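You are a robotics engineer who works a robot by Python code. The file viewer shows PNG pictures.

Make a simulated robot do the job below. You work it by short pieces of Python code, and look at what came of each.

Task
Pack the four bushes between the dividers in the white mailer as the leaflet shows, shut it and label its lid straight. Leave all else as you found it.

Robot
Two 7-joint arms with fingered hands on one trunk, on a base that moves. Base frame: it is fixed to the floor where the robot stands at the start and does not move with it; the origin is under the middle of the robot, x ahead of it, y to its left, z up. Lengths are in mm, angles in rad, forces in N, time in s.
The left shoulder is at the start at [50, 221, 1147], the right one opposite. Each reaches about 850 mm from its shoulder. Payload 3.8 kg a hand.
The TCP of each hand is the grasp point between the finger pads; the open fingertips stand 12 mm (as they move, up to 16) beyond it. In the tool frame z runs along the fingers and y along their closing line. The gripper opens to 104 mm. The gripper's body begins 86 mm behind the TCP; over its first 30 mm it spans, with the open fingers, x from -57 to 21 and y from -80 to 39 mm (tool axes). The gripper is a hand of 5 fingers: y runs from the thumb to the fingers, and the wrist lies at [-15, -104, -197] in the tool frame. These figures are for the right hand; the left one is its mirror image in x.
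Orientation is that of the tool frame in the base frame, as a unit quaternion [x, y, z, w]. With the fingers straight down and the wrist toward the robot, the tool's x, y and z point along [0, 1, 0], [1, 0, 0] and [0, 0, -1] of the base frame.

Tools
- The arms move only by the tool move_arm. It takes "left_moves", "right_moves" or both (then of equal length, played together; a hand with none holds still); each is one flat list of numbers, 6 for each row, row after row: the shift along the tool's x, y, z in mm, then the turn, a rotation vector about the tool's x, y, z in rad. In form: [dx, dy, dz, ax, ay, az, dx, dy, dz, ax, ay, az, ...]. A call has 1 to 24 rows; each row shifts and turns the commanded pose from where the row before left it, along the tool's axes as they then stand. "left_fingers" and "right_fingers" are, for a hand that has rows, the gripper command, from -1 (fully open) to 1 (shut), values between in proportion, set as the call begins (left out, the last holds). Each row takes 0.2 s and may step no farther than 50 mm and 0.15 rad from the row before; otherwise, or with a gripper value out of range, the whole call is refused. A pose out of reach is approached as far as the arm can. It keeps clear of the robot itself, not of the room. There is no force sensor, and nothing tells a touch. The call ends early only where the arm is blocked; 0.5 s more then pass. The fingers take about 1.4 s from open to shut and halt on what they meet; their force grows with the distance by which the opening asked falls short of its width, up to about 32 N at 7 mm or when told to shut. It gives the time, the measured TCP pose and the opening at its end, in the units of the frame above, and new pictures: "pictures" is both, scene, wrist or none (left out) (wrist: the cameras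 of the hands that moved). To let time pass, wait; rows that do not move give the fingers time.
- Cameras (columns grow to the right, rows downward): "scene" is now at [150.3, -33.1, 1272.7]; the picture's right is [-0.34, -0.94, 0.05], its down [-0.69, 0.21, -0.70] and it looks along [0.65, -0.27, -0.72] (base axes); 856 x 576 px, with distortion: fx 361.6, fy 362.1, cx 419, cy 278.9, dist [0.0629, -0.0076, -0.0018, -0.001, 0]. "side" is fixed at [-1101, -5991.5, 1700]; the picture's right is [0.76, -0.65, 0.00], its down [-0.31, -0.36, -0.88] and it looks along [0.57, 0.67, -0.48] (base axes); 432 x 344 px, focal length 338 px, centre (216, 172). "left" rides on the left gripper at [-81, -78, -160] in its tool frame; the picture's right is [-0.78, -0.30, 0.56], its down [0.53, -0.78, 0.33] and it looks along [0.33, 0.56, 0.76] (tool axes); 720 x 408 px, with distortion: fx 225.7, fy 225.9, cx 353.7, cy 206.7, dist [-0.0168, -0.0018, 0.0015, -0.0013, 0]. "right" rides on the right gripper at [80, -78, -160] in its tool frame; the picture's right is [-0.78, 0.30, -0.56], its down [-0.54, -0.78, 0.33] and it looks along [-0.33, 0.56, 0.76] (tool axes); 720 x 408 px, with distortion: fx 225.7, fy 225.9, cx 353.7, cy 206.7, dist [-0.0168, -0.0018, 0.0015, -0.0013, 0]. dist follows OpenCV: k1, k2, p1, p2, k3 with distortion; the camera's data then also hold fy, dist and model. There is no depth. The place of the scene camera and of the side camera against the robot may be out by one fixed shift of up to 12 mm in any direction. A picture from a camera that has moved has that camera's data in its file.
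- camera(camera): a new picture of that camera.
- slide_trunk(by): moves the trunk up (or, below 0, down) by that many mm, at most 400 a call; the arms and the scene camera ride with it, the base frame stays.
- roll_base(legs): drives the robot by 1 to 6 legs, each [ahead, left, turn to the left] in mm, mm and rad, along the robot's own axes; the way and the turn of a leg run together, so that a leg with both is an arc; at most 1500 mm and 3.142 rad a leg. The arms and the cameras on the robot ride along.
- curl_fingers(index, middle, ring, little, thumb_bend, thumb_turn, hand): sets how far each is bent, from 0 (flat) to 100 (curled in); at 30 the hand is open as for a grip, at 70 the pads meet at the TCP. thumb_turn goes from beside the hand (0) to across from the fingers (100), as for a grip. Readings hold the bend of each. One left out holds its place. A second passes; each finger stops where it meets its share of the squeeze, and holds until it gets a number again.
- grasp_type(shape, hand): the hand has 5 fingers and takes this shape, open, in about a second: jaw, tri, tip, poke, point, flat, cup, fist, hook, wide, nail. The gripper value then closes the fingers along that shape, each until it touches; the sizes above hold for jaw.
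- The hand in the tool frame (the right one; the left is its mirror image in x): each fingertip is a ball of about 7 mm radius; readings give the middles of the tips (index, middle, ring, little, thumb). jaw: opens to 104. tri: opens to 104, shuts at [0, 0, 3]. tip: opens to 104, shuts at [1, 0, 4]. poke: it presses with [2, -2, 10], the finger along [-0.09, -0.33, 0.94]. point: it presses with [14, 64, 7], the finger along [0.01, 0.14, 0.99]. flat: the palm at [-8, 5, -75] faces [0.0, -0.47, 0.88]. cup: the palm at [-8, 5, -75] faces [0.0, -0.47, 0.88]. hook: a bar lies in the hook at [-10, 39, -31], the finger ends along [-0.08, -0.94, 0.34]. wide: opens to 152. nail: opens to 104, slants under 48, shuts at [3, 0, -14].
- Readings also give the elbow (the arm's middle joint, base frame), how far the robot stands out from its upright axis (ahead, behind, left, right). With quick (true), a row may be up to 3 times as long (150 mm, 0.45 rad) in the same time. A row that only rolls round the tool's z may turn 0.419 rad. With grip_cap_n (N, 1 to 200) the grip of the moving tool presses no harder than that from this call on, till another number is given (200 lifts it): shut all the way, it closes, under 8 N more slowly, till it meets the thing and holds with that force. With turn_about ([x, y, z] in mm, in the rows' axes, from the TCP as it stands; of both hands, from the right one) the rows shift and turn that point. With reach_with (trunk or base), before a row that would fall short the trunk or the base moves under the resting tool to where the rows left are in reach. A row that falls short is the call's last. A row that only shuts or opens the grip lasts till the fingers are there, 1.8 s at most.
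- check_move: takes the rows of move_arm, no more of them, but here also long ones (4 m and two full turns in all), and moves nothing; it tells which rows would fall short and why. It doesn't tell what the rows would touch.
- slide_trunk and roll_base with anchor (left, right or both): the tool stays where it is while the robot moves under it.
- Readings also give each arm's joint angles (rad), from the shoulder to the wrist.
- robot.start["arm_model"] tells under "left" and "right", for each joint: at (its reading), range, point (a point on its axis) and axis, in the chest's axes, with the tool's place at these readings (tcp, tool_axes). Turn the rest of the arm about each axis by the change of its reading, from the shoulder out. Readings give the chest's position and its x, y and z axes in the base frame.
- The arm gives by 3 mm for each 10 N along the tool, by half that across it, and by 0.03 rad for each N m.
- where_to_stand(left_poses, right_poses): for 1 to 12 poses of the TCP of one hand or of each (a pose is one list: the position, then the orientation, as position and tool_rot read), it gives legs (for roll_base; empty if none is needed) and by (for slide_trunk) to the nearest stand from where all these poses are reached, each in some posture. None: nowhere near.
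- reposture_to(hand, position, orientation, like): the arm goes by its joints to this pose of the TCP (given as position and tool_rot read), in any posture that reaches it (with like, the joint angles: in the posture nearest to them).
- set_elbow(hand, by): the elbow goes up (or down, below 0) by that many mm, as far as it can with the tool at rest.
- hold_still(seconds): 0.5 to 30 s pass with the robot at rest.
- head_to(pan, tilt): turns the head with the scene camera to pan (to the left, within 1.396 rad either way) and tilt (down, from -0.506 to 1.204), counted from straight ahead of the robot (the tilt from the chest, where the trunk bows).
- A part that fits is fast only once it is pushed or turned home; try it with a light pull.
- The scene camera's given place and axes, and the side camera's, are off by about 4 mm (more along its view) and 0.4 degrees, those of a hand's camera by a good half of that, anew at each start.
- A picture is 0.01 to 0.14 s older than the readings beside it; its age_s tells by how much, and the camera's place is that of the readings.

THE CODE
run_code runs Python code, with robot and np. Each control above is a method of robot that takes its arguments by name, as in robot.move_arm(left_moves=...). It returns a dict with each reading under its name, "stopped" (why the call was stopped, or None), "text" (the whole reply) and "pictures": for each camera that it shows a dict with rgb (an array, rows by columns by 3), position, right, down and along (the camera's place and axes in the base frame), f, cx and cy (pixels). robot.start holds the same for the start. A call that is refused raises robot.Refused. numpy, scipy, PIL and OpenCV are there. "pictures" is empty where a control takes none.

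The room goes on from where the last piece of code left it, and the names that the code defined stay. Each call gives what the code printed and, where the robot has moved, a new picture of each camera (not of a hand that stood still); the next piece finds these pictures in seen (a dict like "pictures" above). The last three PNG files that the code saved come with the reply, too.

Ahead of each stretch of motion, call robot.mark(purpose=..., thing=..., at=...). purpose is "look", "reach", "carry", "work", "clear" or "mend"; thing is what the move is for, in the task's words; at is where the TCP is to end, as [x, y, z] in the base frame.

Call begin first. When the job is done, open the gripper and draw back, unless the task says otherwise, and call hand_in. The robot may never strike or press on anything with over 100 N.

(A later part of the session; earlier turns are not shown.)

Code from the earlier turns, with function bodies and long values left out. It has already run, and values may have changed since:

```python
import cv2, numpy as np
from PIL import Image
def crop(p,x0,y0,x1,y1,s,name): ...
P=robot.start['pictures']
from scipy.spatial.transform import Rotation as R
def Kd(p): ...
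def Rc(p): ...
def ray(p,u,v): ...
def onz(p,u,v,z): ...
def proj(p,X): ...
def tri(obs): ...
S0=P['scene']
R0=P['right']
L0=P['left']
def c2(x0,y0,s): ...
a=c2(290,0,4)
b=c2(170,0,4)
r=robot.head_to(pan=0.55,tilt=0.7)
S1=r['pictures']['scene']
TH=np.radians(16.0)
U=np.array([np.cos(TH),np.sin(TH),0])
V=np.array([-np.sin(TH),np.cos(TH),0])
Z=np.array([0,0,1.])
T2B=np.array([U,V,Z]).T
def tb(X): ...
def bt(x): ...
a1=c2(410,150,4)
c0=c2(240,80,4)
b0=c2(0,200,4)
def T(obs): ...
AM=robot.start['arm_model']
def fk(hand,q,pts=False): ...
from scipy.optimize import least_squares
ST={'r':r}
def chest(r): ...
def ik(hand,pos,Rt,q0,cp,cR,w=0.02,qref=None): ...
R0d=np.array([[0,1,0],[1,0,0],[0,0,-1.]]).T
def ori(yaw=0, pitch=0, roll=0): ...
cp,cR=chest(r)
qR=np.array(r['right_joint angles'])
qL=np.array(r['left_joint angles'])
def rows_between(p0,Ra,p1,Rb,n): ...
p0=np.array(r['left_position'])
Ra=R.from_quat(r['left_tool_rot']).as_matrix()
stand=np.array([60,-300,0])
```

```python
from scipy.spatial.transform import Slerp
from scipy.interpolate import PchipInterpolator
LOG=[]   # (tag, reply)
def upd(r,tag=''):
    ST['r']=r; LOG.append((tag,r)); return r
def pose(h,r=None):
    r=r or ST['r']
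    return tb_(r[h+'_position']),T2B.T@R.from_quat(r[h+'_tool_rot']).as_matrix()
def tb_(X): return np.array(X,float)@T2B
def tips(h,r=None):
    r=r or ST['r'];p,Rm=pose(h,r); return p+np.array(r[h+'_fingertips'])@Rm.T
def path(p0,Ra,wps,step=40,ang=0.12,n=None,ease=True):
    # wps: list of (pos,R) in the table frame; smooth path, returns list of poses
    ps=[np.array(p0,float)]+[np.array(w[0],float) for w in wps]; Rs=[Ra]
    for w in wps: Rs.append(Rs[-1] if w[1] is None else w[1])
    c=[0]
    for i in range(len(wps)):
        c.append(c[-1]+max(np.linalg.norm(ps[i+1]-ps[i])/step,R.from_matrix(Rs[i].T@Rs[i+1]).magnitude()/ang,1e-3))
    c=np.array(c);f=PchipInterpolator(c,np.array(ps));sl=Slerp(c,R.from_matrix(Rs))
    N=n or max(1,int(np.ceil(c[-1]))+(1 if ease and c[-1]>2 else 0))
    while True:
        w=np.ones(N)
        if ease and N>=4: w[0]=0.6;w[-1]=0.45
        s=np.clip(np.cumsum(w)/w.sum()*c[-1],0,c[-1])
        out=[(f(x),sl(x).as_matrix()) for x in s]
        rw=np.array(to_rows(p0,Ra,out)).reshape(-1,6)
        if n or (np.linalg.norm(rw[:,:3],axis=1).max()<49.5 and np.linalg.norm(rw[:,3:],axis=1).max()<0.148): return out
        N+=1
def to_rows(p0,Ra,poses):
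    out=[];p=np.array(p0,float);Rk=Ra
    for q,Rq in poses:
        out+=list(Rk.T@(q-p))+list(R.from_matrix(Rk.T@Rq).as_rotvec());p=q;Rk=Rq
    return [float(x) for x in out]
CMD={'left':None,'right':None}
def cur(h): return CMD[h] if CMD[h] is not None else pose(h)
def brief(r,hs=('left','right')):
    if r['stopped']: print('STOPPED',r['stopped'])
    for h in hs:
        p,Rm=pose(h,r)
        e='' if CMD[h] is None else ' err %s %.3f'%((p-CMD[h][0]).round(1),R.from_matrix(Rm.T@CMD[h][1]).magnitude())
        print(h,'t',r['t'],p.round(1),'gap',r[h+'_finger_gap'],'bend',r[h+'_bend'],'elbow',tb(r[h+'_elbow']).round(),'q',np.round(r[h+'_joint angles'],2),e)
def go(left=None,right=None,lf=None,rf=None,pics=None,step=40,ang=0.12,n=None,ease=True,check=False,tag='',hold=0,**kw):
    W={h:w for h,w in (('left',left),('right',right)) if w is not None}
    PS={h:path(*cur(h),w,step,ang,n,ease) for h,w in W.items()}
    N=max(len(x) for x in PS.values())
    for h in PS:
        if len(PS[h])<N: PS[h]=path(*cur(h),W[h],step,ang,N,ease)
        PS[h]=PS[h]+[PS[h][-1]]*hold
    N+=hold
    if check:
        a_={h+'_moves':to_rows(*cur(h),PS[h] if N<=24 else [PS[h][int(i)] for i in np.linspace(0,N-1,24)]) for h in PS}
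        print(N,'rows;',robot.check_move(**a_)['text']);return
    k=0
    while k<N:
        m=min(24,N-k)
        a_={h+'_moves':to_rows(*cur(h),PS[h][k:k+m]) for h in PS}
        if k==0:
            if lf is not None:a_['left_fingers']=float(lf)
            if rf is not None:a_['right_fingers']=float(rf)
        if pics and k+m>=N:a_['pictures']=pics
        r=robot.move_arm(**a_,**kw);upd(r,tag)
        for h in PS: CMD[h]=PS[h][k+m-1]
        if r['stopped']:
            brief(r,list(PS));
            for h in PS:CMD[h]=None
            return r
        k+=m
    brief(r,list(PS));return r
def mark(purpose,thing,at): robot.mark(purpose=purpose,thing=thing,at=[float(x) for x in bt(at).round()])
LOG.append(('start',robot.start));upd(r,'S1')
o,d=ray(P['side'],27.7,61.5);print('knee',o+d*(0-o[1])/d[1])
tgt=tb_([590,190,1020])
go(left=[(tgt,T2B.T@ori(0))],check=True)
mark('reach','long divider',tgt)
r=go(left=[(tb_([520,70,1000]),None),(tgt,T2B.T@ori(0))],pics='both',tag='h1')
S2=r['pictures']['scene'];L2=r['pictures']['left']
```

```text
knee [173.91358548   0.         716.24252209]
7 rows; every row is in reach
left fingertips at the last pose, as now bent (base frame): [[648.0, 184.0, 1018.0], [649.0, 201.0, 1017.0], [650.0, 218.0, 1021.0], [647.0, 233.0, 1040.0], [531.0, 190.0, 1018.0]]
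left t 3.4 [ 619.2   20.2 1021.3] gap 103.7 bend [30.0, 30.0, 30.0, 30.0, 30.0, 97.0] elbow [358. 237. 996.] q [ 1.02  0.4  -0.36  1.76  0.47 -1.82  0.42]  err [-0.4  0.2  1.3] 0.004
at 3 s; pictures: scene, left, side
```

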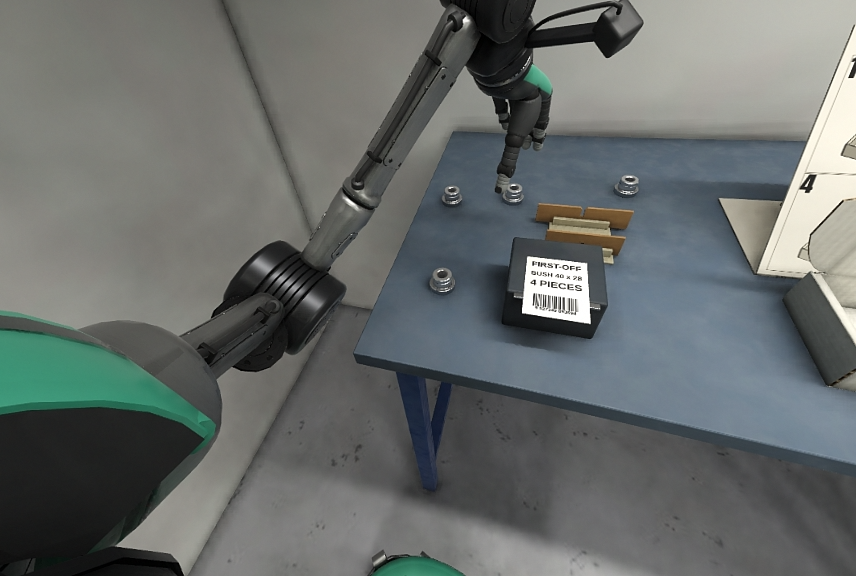

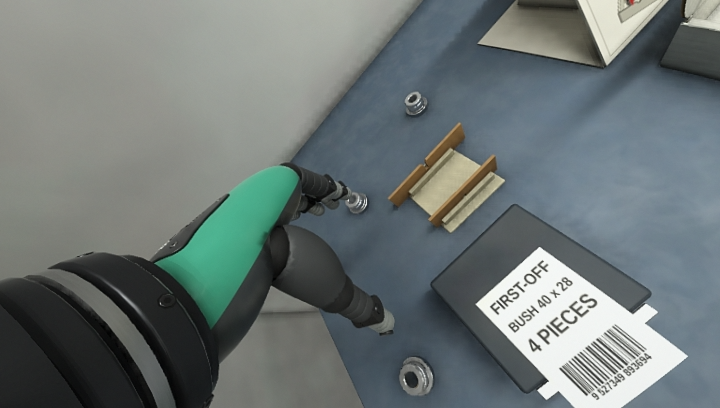

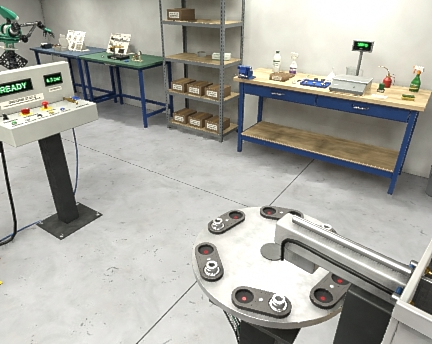

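```python
crop(S2,420,160,660,350,5,'a.png')
crop(L2,330,70,530,250,6,'b.png')
crop(L2,380,180,720,408,4,'c.png')
```

```text
at 3 s; pictures: a.png, b.png, c.png
```

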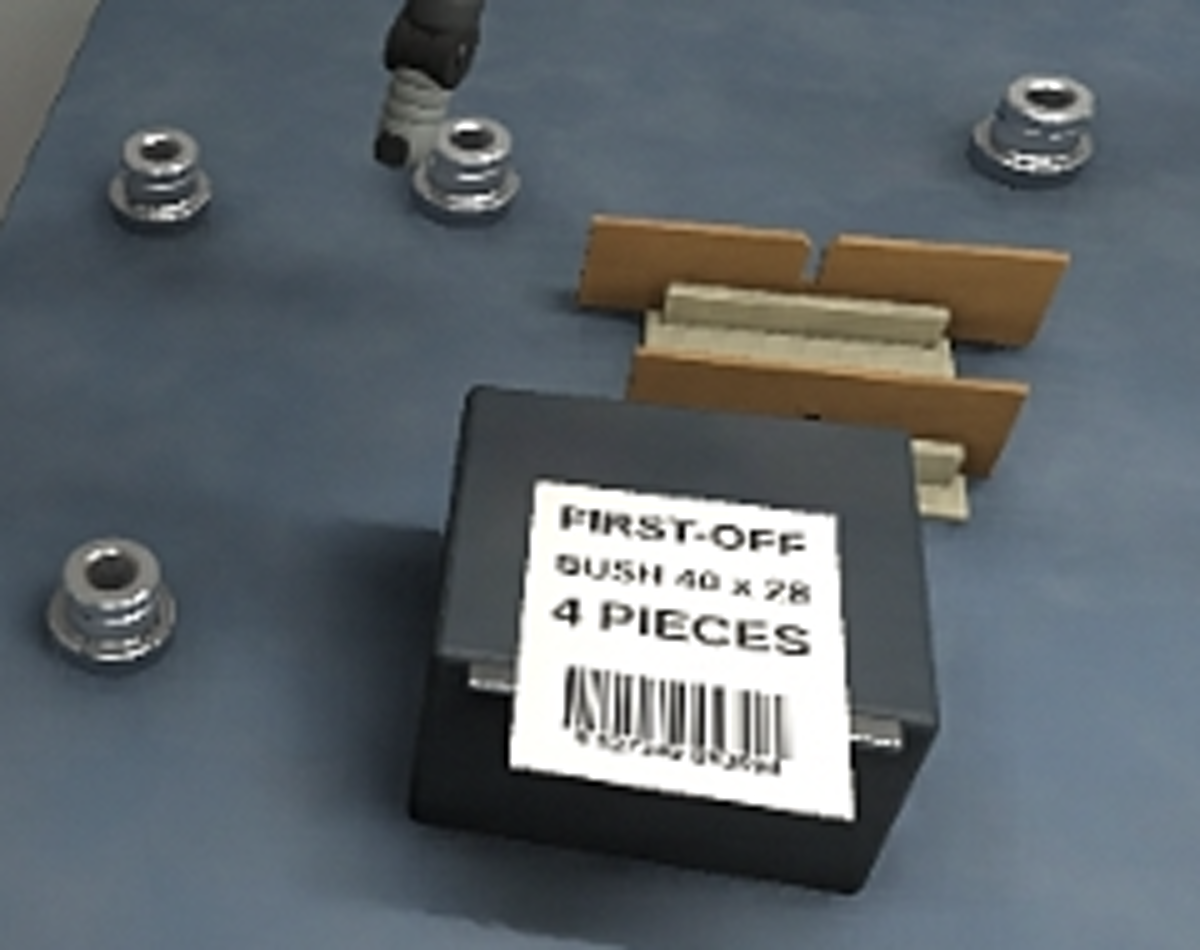

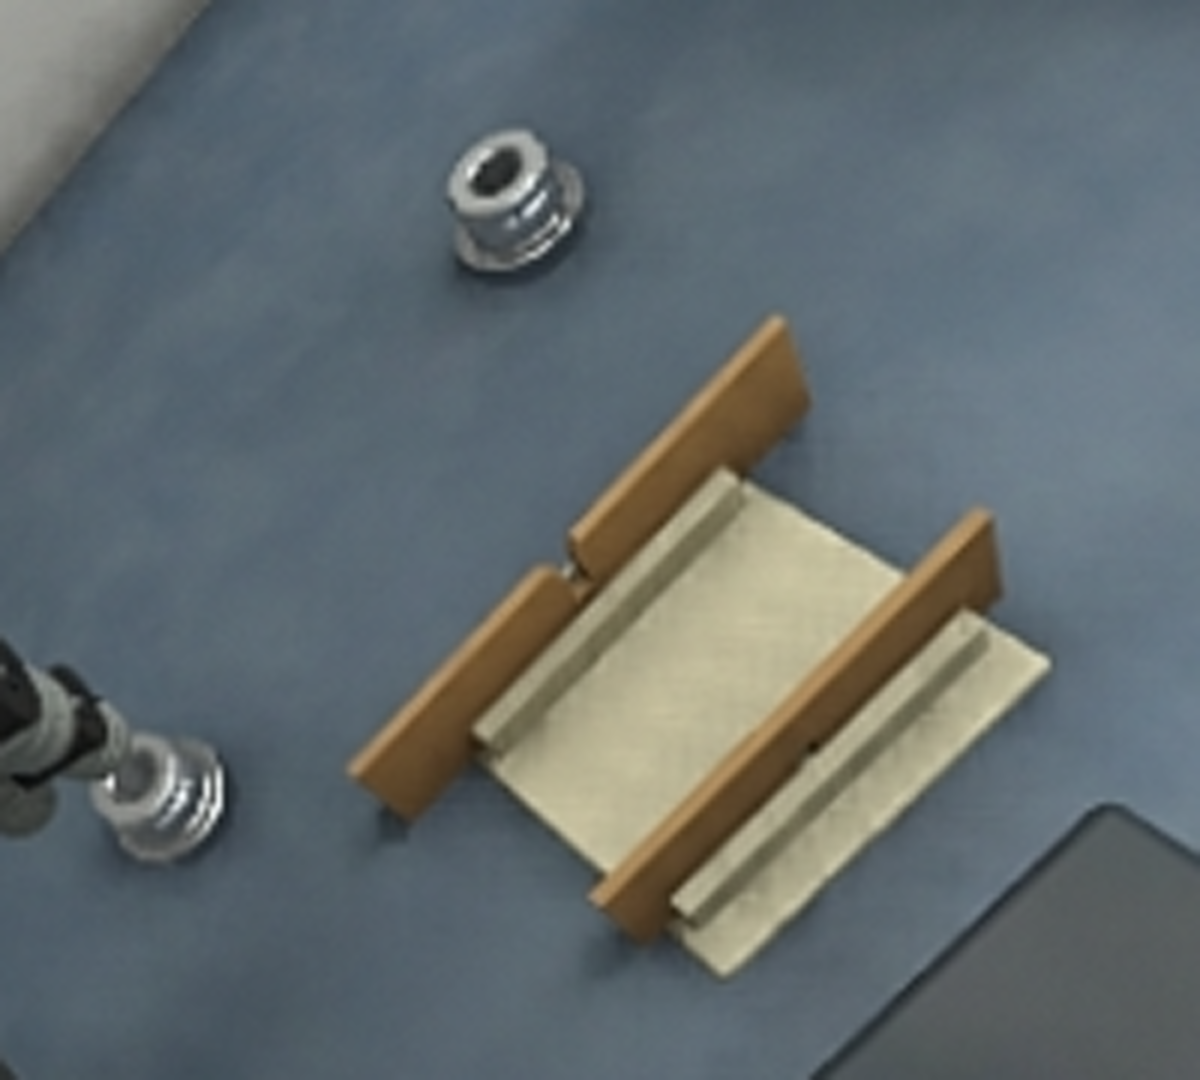

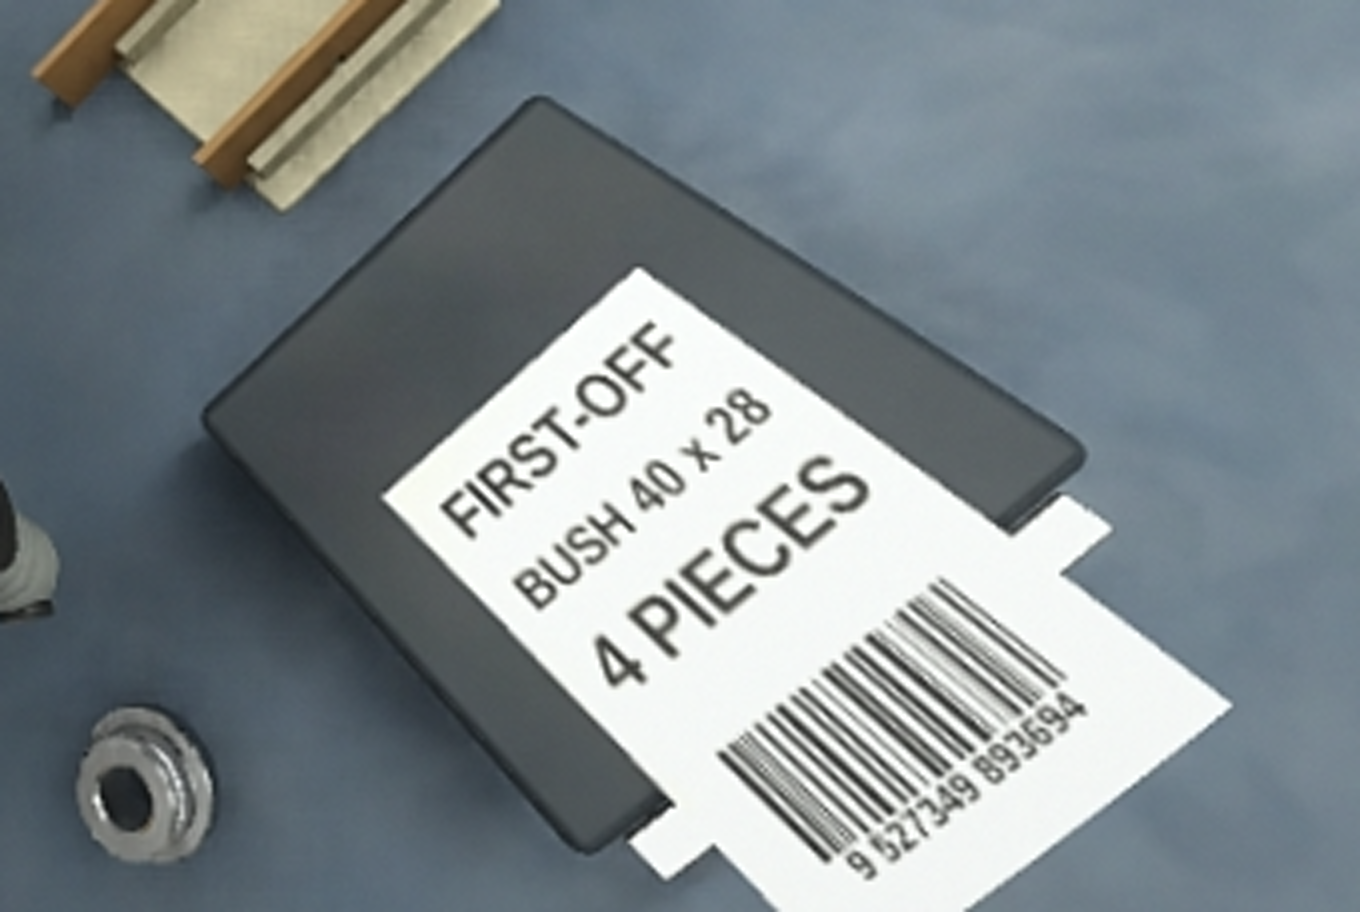

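```python
def leg_to(u,v,head):
    x,y,h=ST['r']['robot x, y, heading']
    d=bt([u,v,0])[:2]-np.array([x,y]);c,s=np.cos(h),np.sin(h)
    d=np.array([c*d[0]+s*d[1],-s*d[0]+c*d[1]]);th=head-h
    if abs(th)>1e-3:
        M=np.array([[np.sin(th),-(1-np.cos(th))],[1-np.cos(th),np.sin(th)]])/th
        d=np.linalg.solve(M,d)
    return [float(d[0]),float(d[1]),float(th)]
lg=leg_to(105,-290,TH);print(lg)
mark('reach','long divider',[695,-100,1020])
r=upd(robot.head_to(pan=0.08,tilt=0.72),'S3');S3=r['pictures']['scene']
r=upd(robot.roll_base(legs=[lg]),'S4');S4=r['pictures']['scene'];CMD={'left':None,'right':None}
brief(r);x,y,h=r['robot x, y, heading'];print(tb([x,y,0]),np.degrees(h),r['chest position'],r['chest axes'])
L4=robot.camera(camera='left')['pictures']['left'];R4=robot.camera(camera='right')['pictures']['right']
Image.fromarray(S3['rgb']).save('a.png')
```

```text
[144.5398953574932, -273.92103516520586, 0.2792526803190927]
left t 7.0 [ 694.2 -100.3 1020.3] gap 103.7 bend [30.0, 30.0, 30.0, 30.0, 30.0, 97.0] elbow [384.  37. 997.] q [ 1.01  0.4  -0.37  1.76  0.47 -1.82  0.42] 
right t 7.0 [ 560.  -697.3 1066.2] gap 104.0 bend [30.0, 30.0, 30.0, 30.0, 30.0, 97.0] elbow [ 136. -789. 1242.] q [ 0.63  1.92 -0.32  2.03  1.7  -1.    0.39] 
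[ 103.1 -296.     0. ] 16.04281826366305 [190.9, -246.8, 1150.6] [[0.9519, 0.2727, -0.1401], [-0.2756, 0.9613, -0.0014], [0.1343, 0.0399, 0.9901]]
at 7 s; pictures: scene, right, left, side, a.png
```

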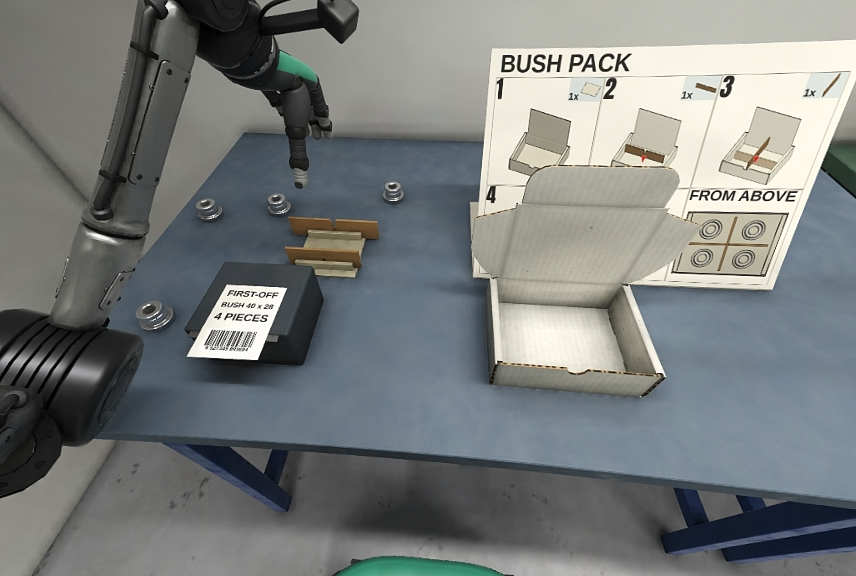

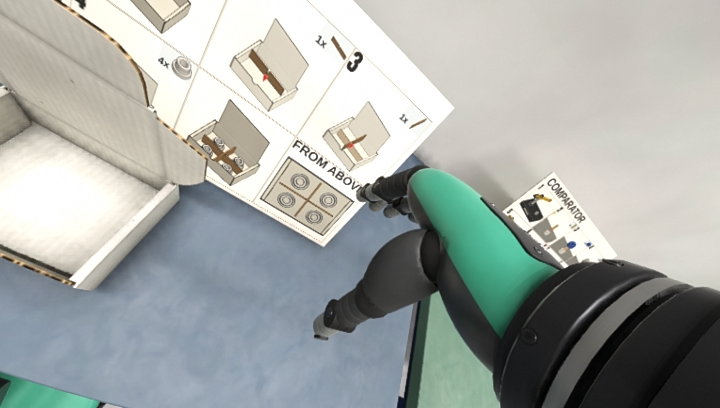

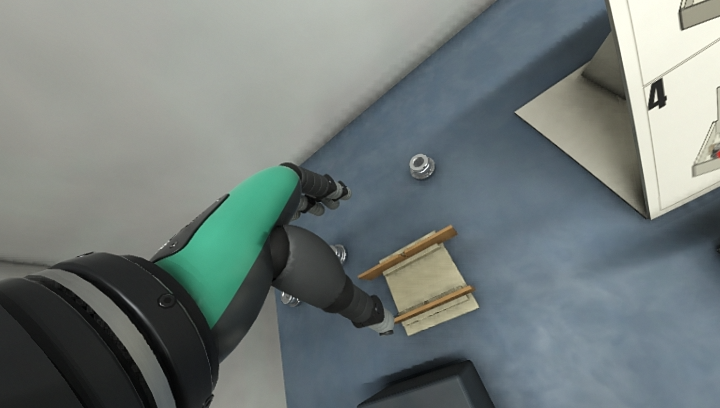

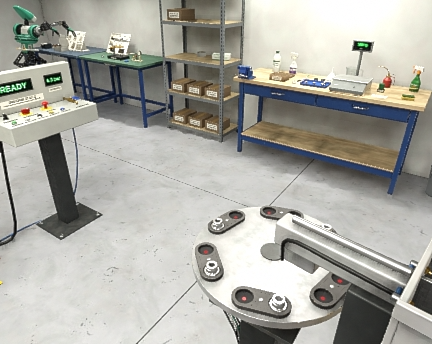

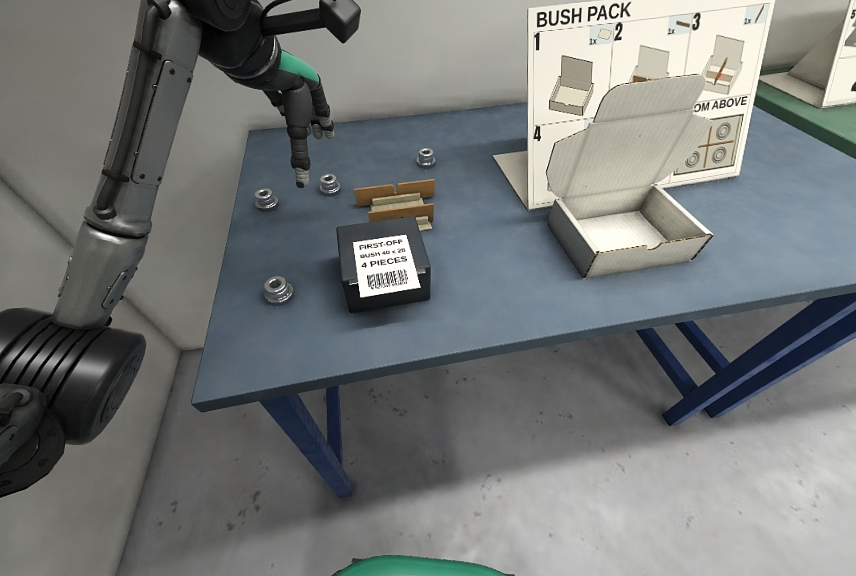

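```python
crop(R4,0,0,380,300,4,'a.png')
crop(S4,460,150,720,410,5,'b.png')
crop(L4,330,130,530,350,6,'c.png')
```

```text
at 7 s; pictures: a.png, b.png, c.png
```

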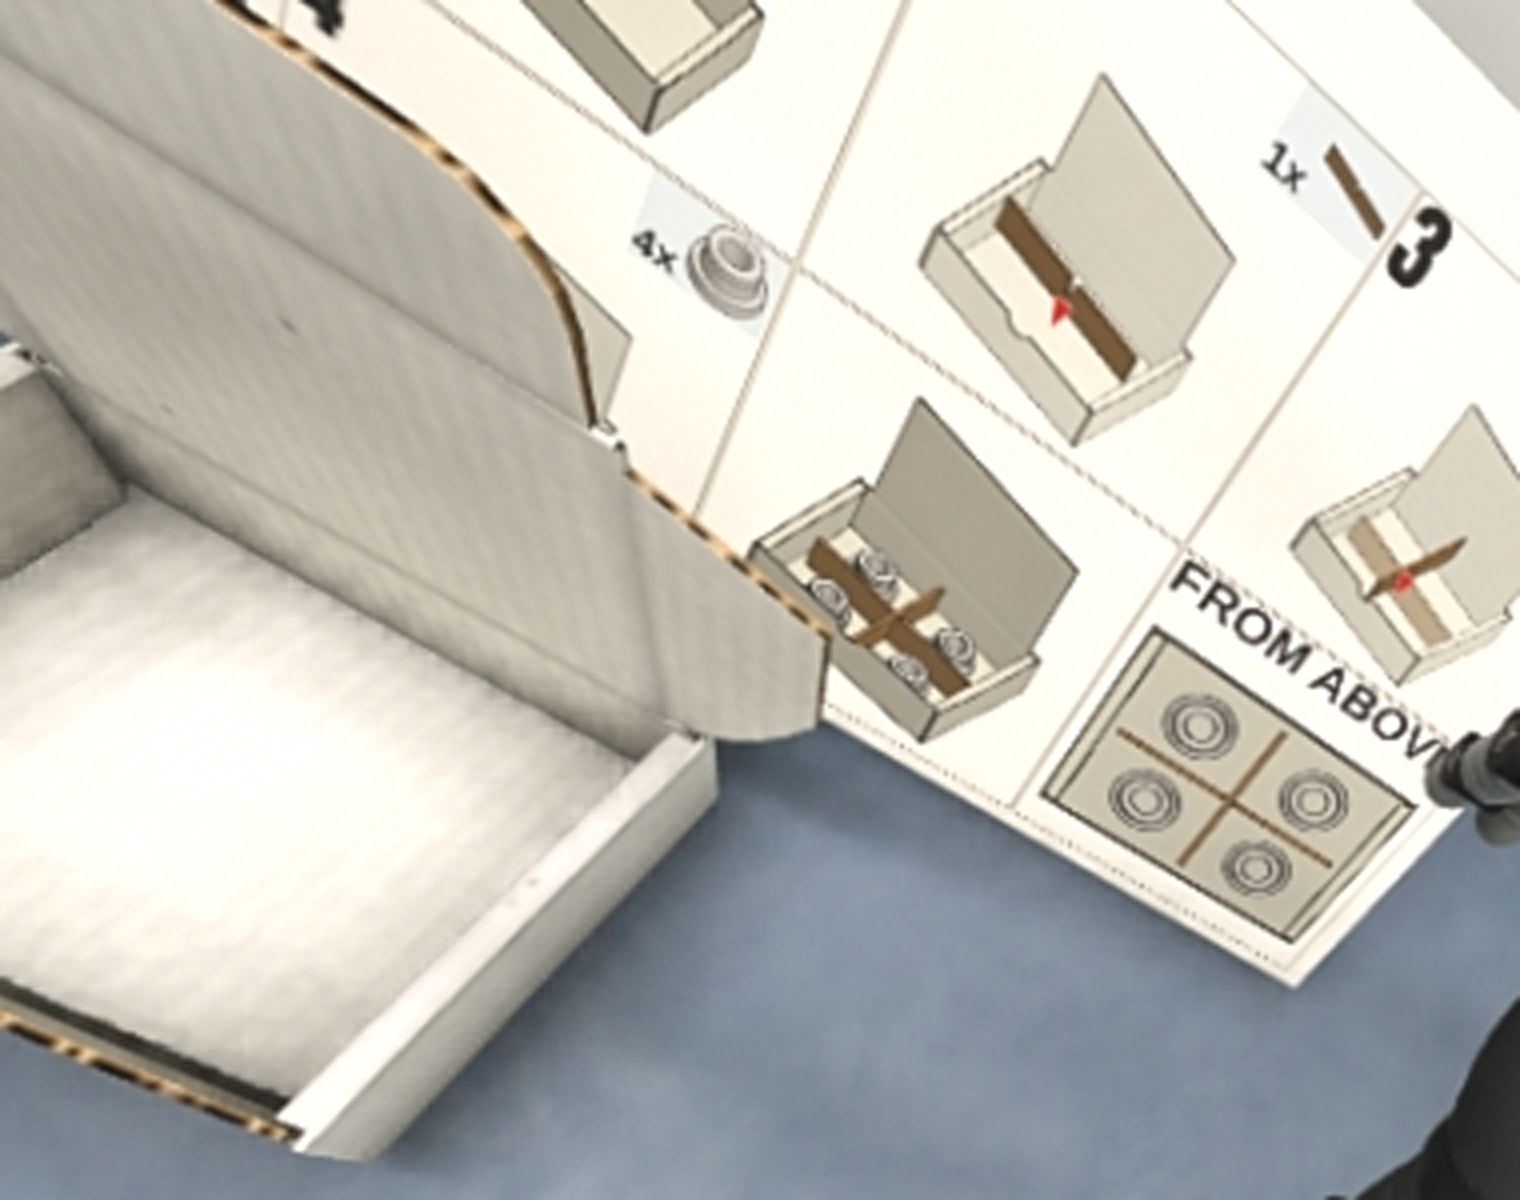

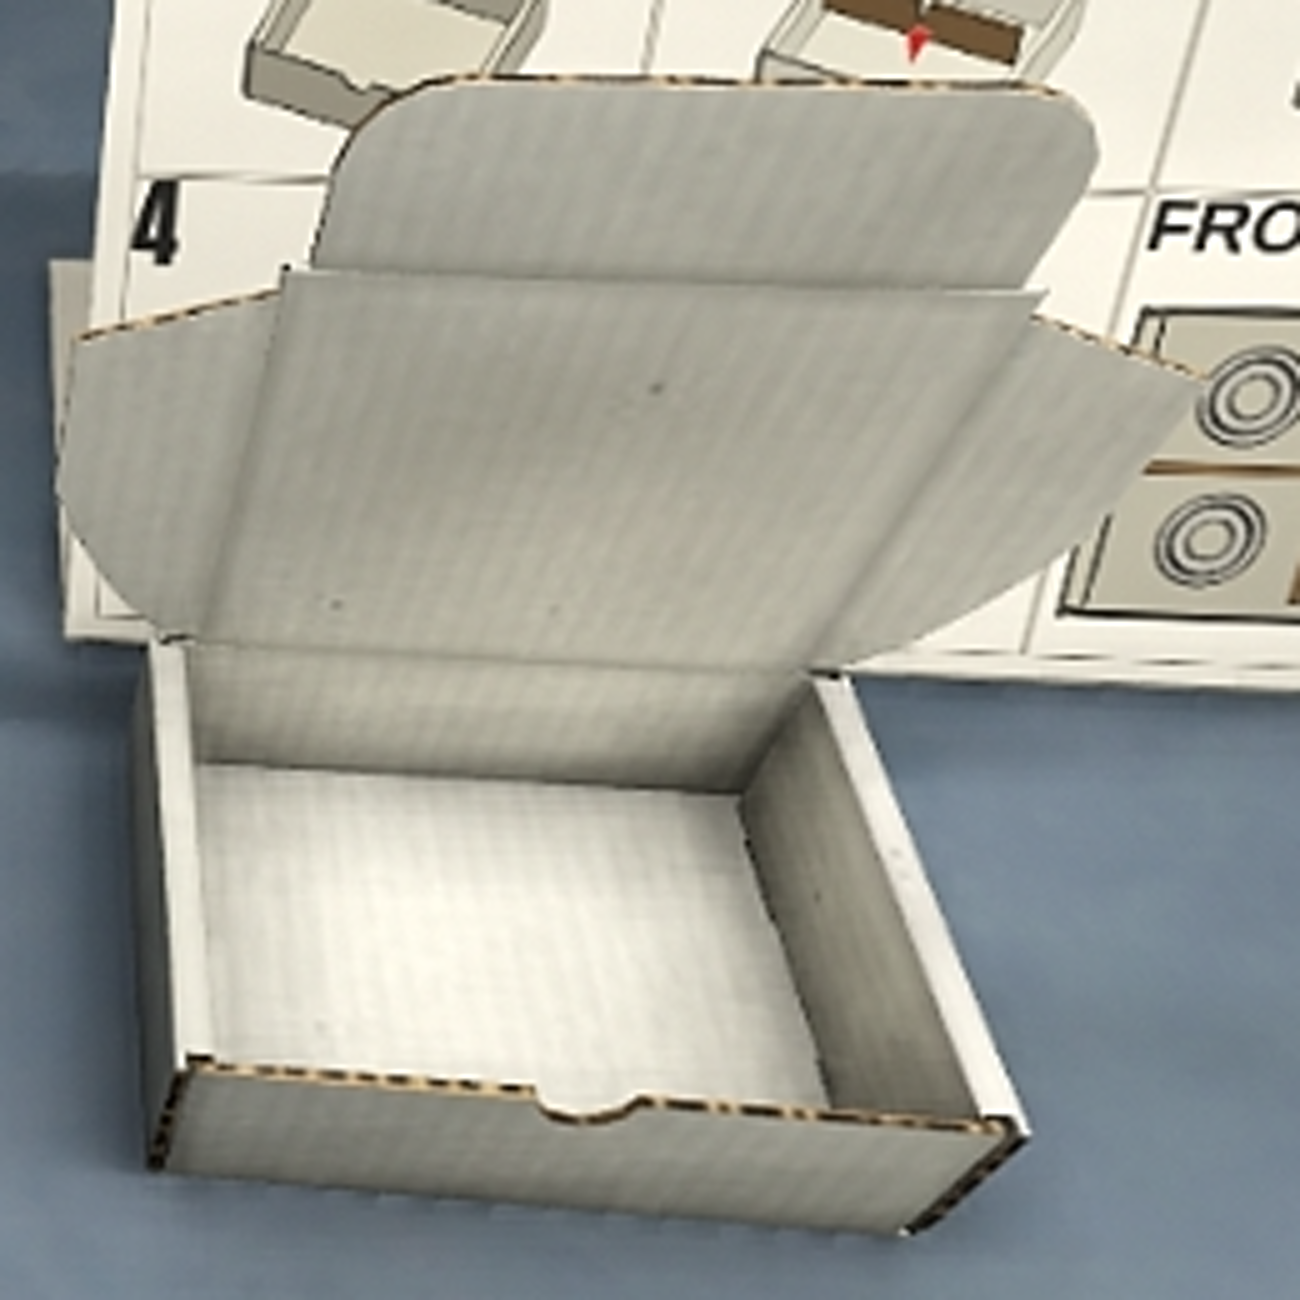

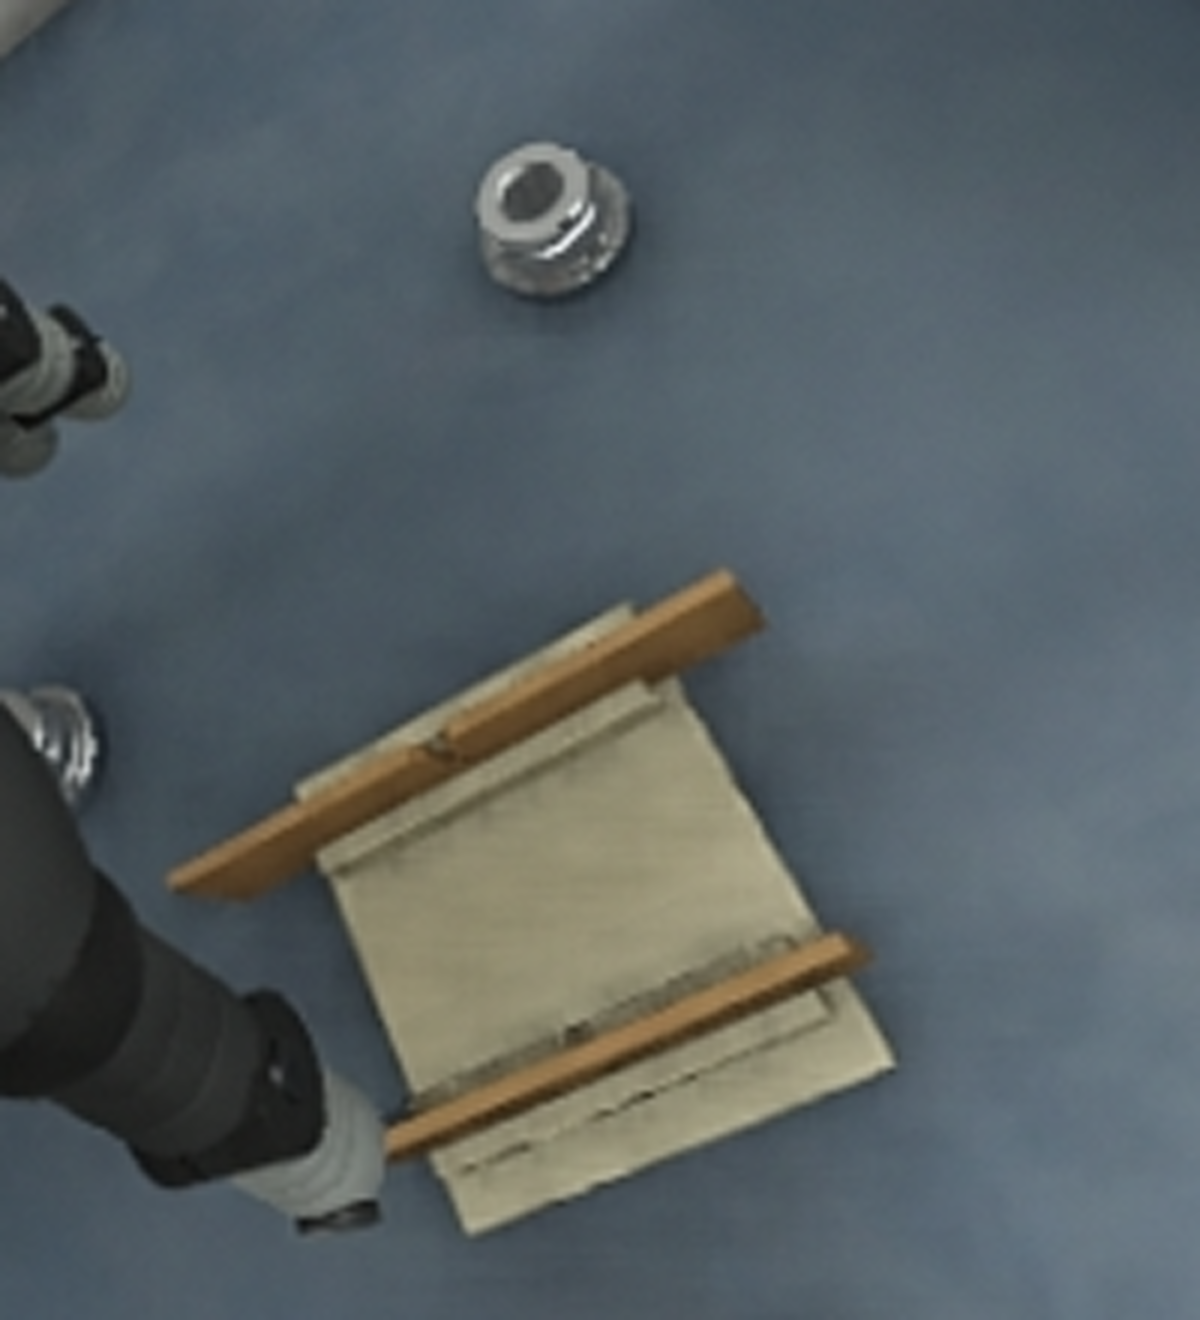

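```python
crop(S3,480,60,760,290,5,'a.png')
crop(S3,240,105,460,325,6,'b.png')
crop(S4,120,105,420,375,5,'c.png')
```

```text
at 7 s; pictures: a.png, b.png, c.png
```

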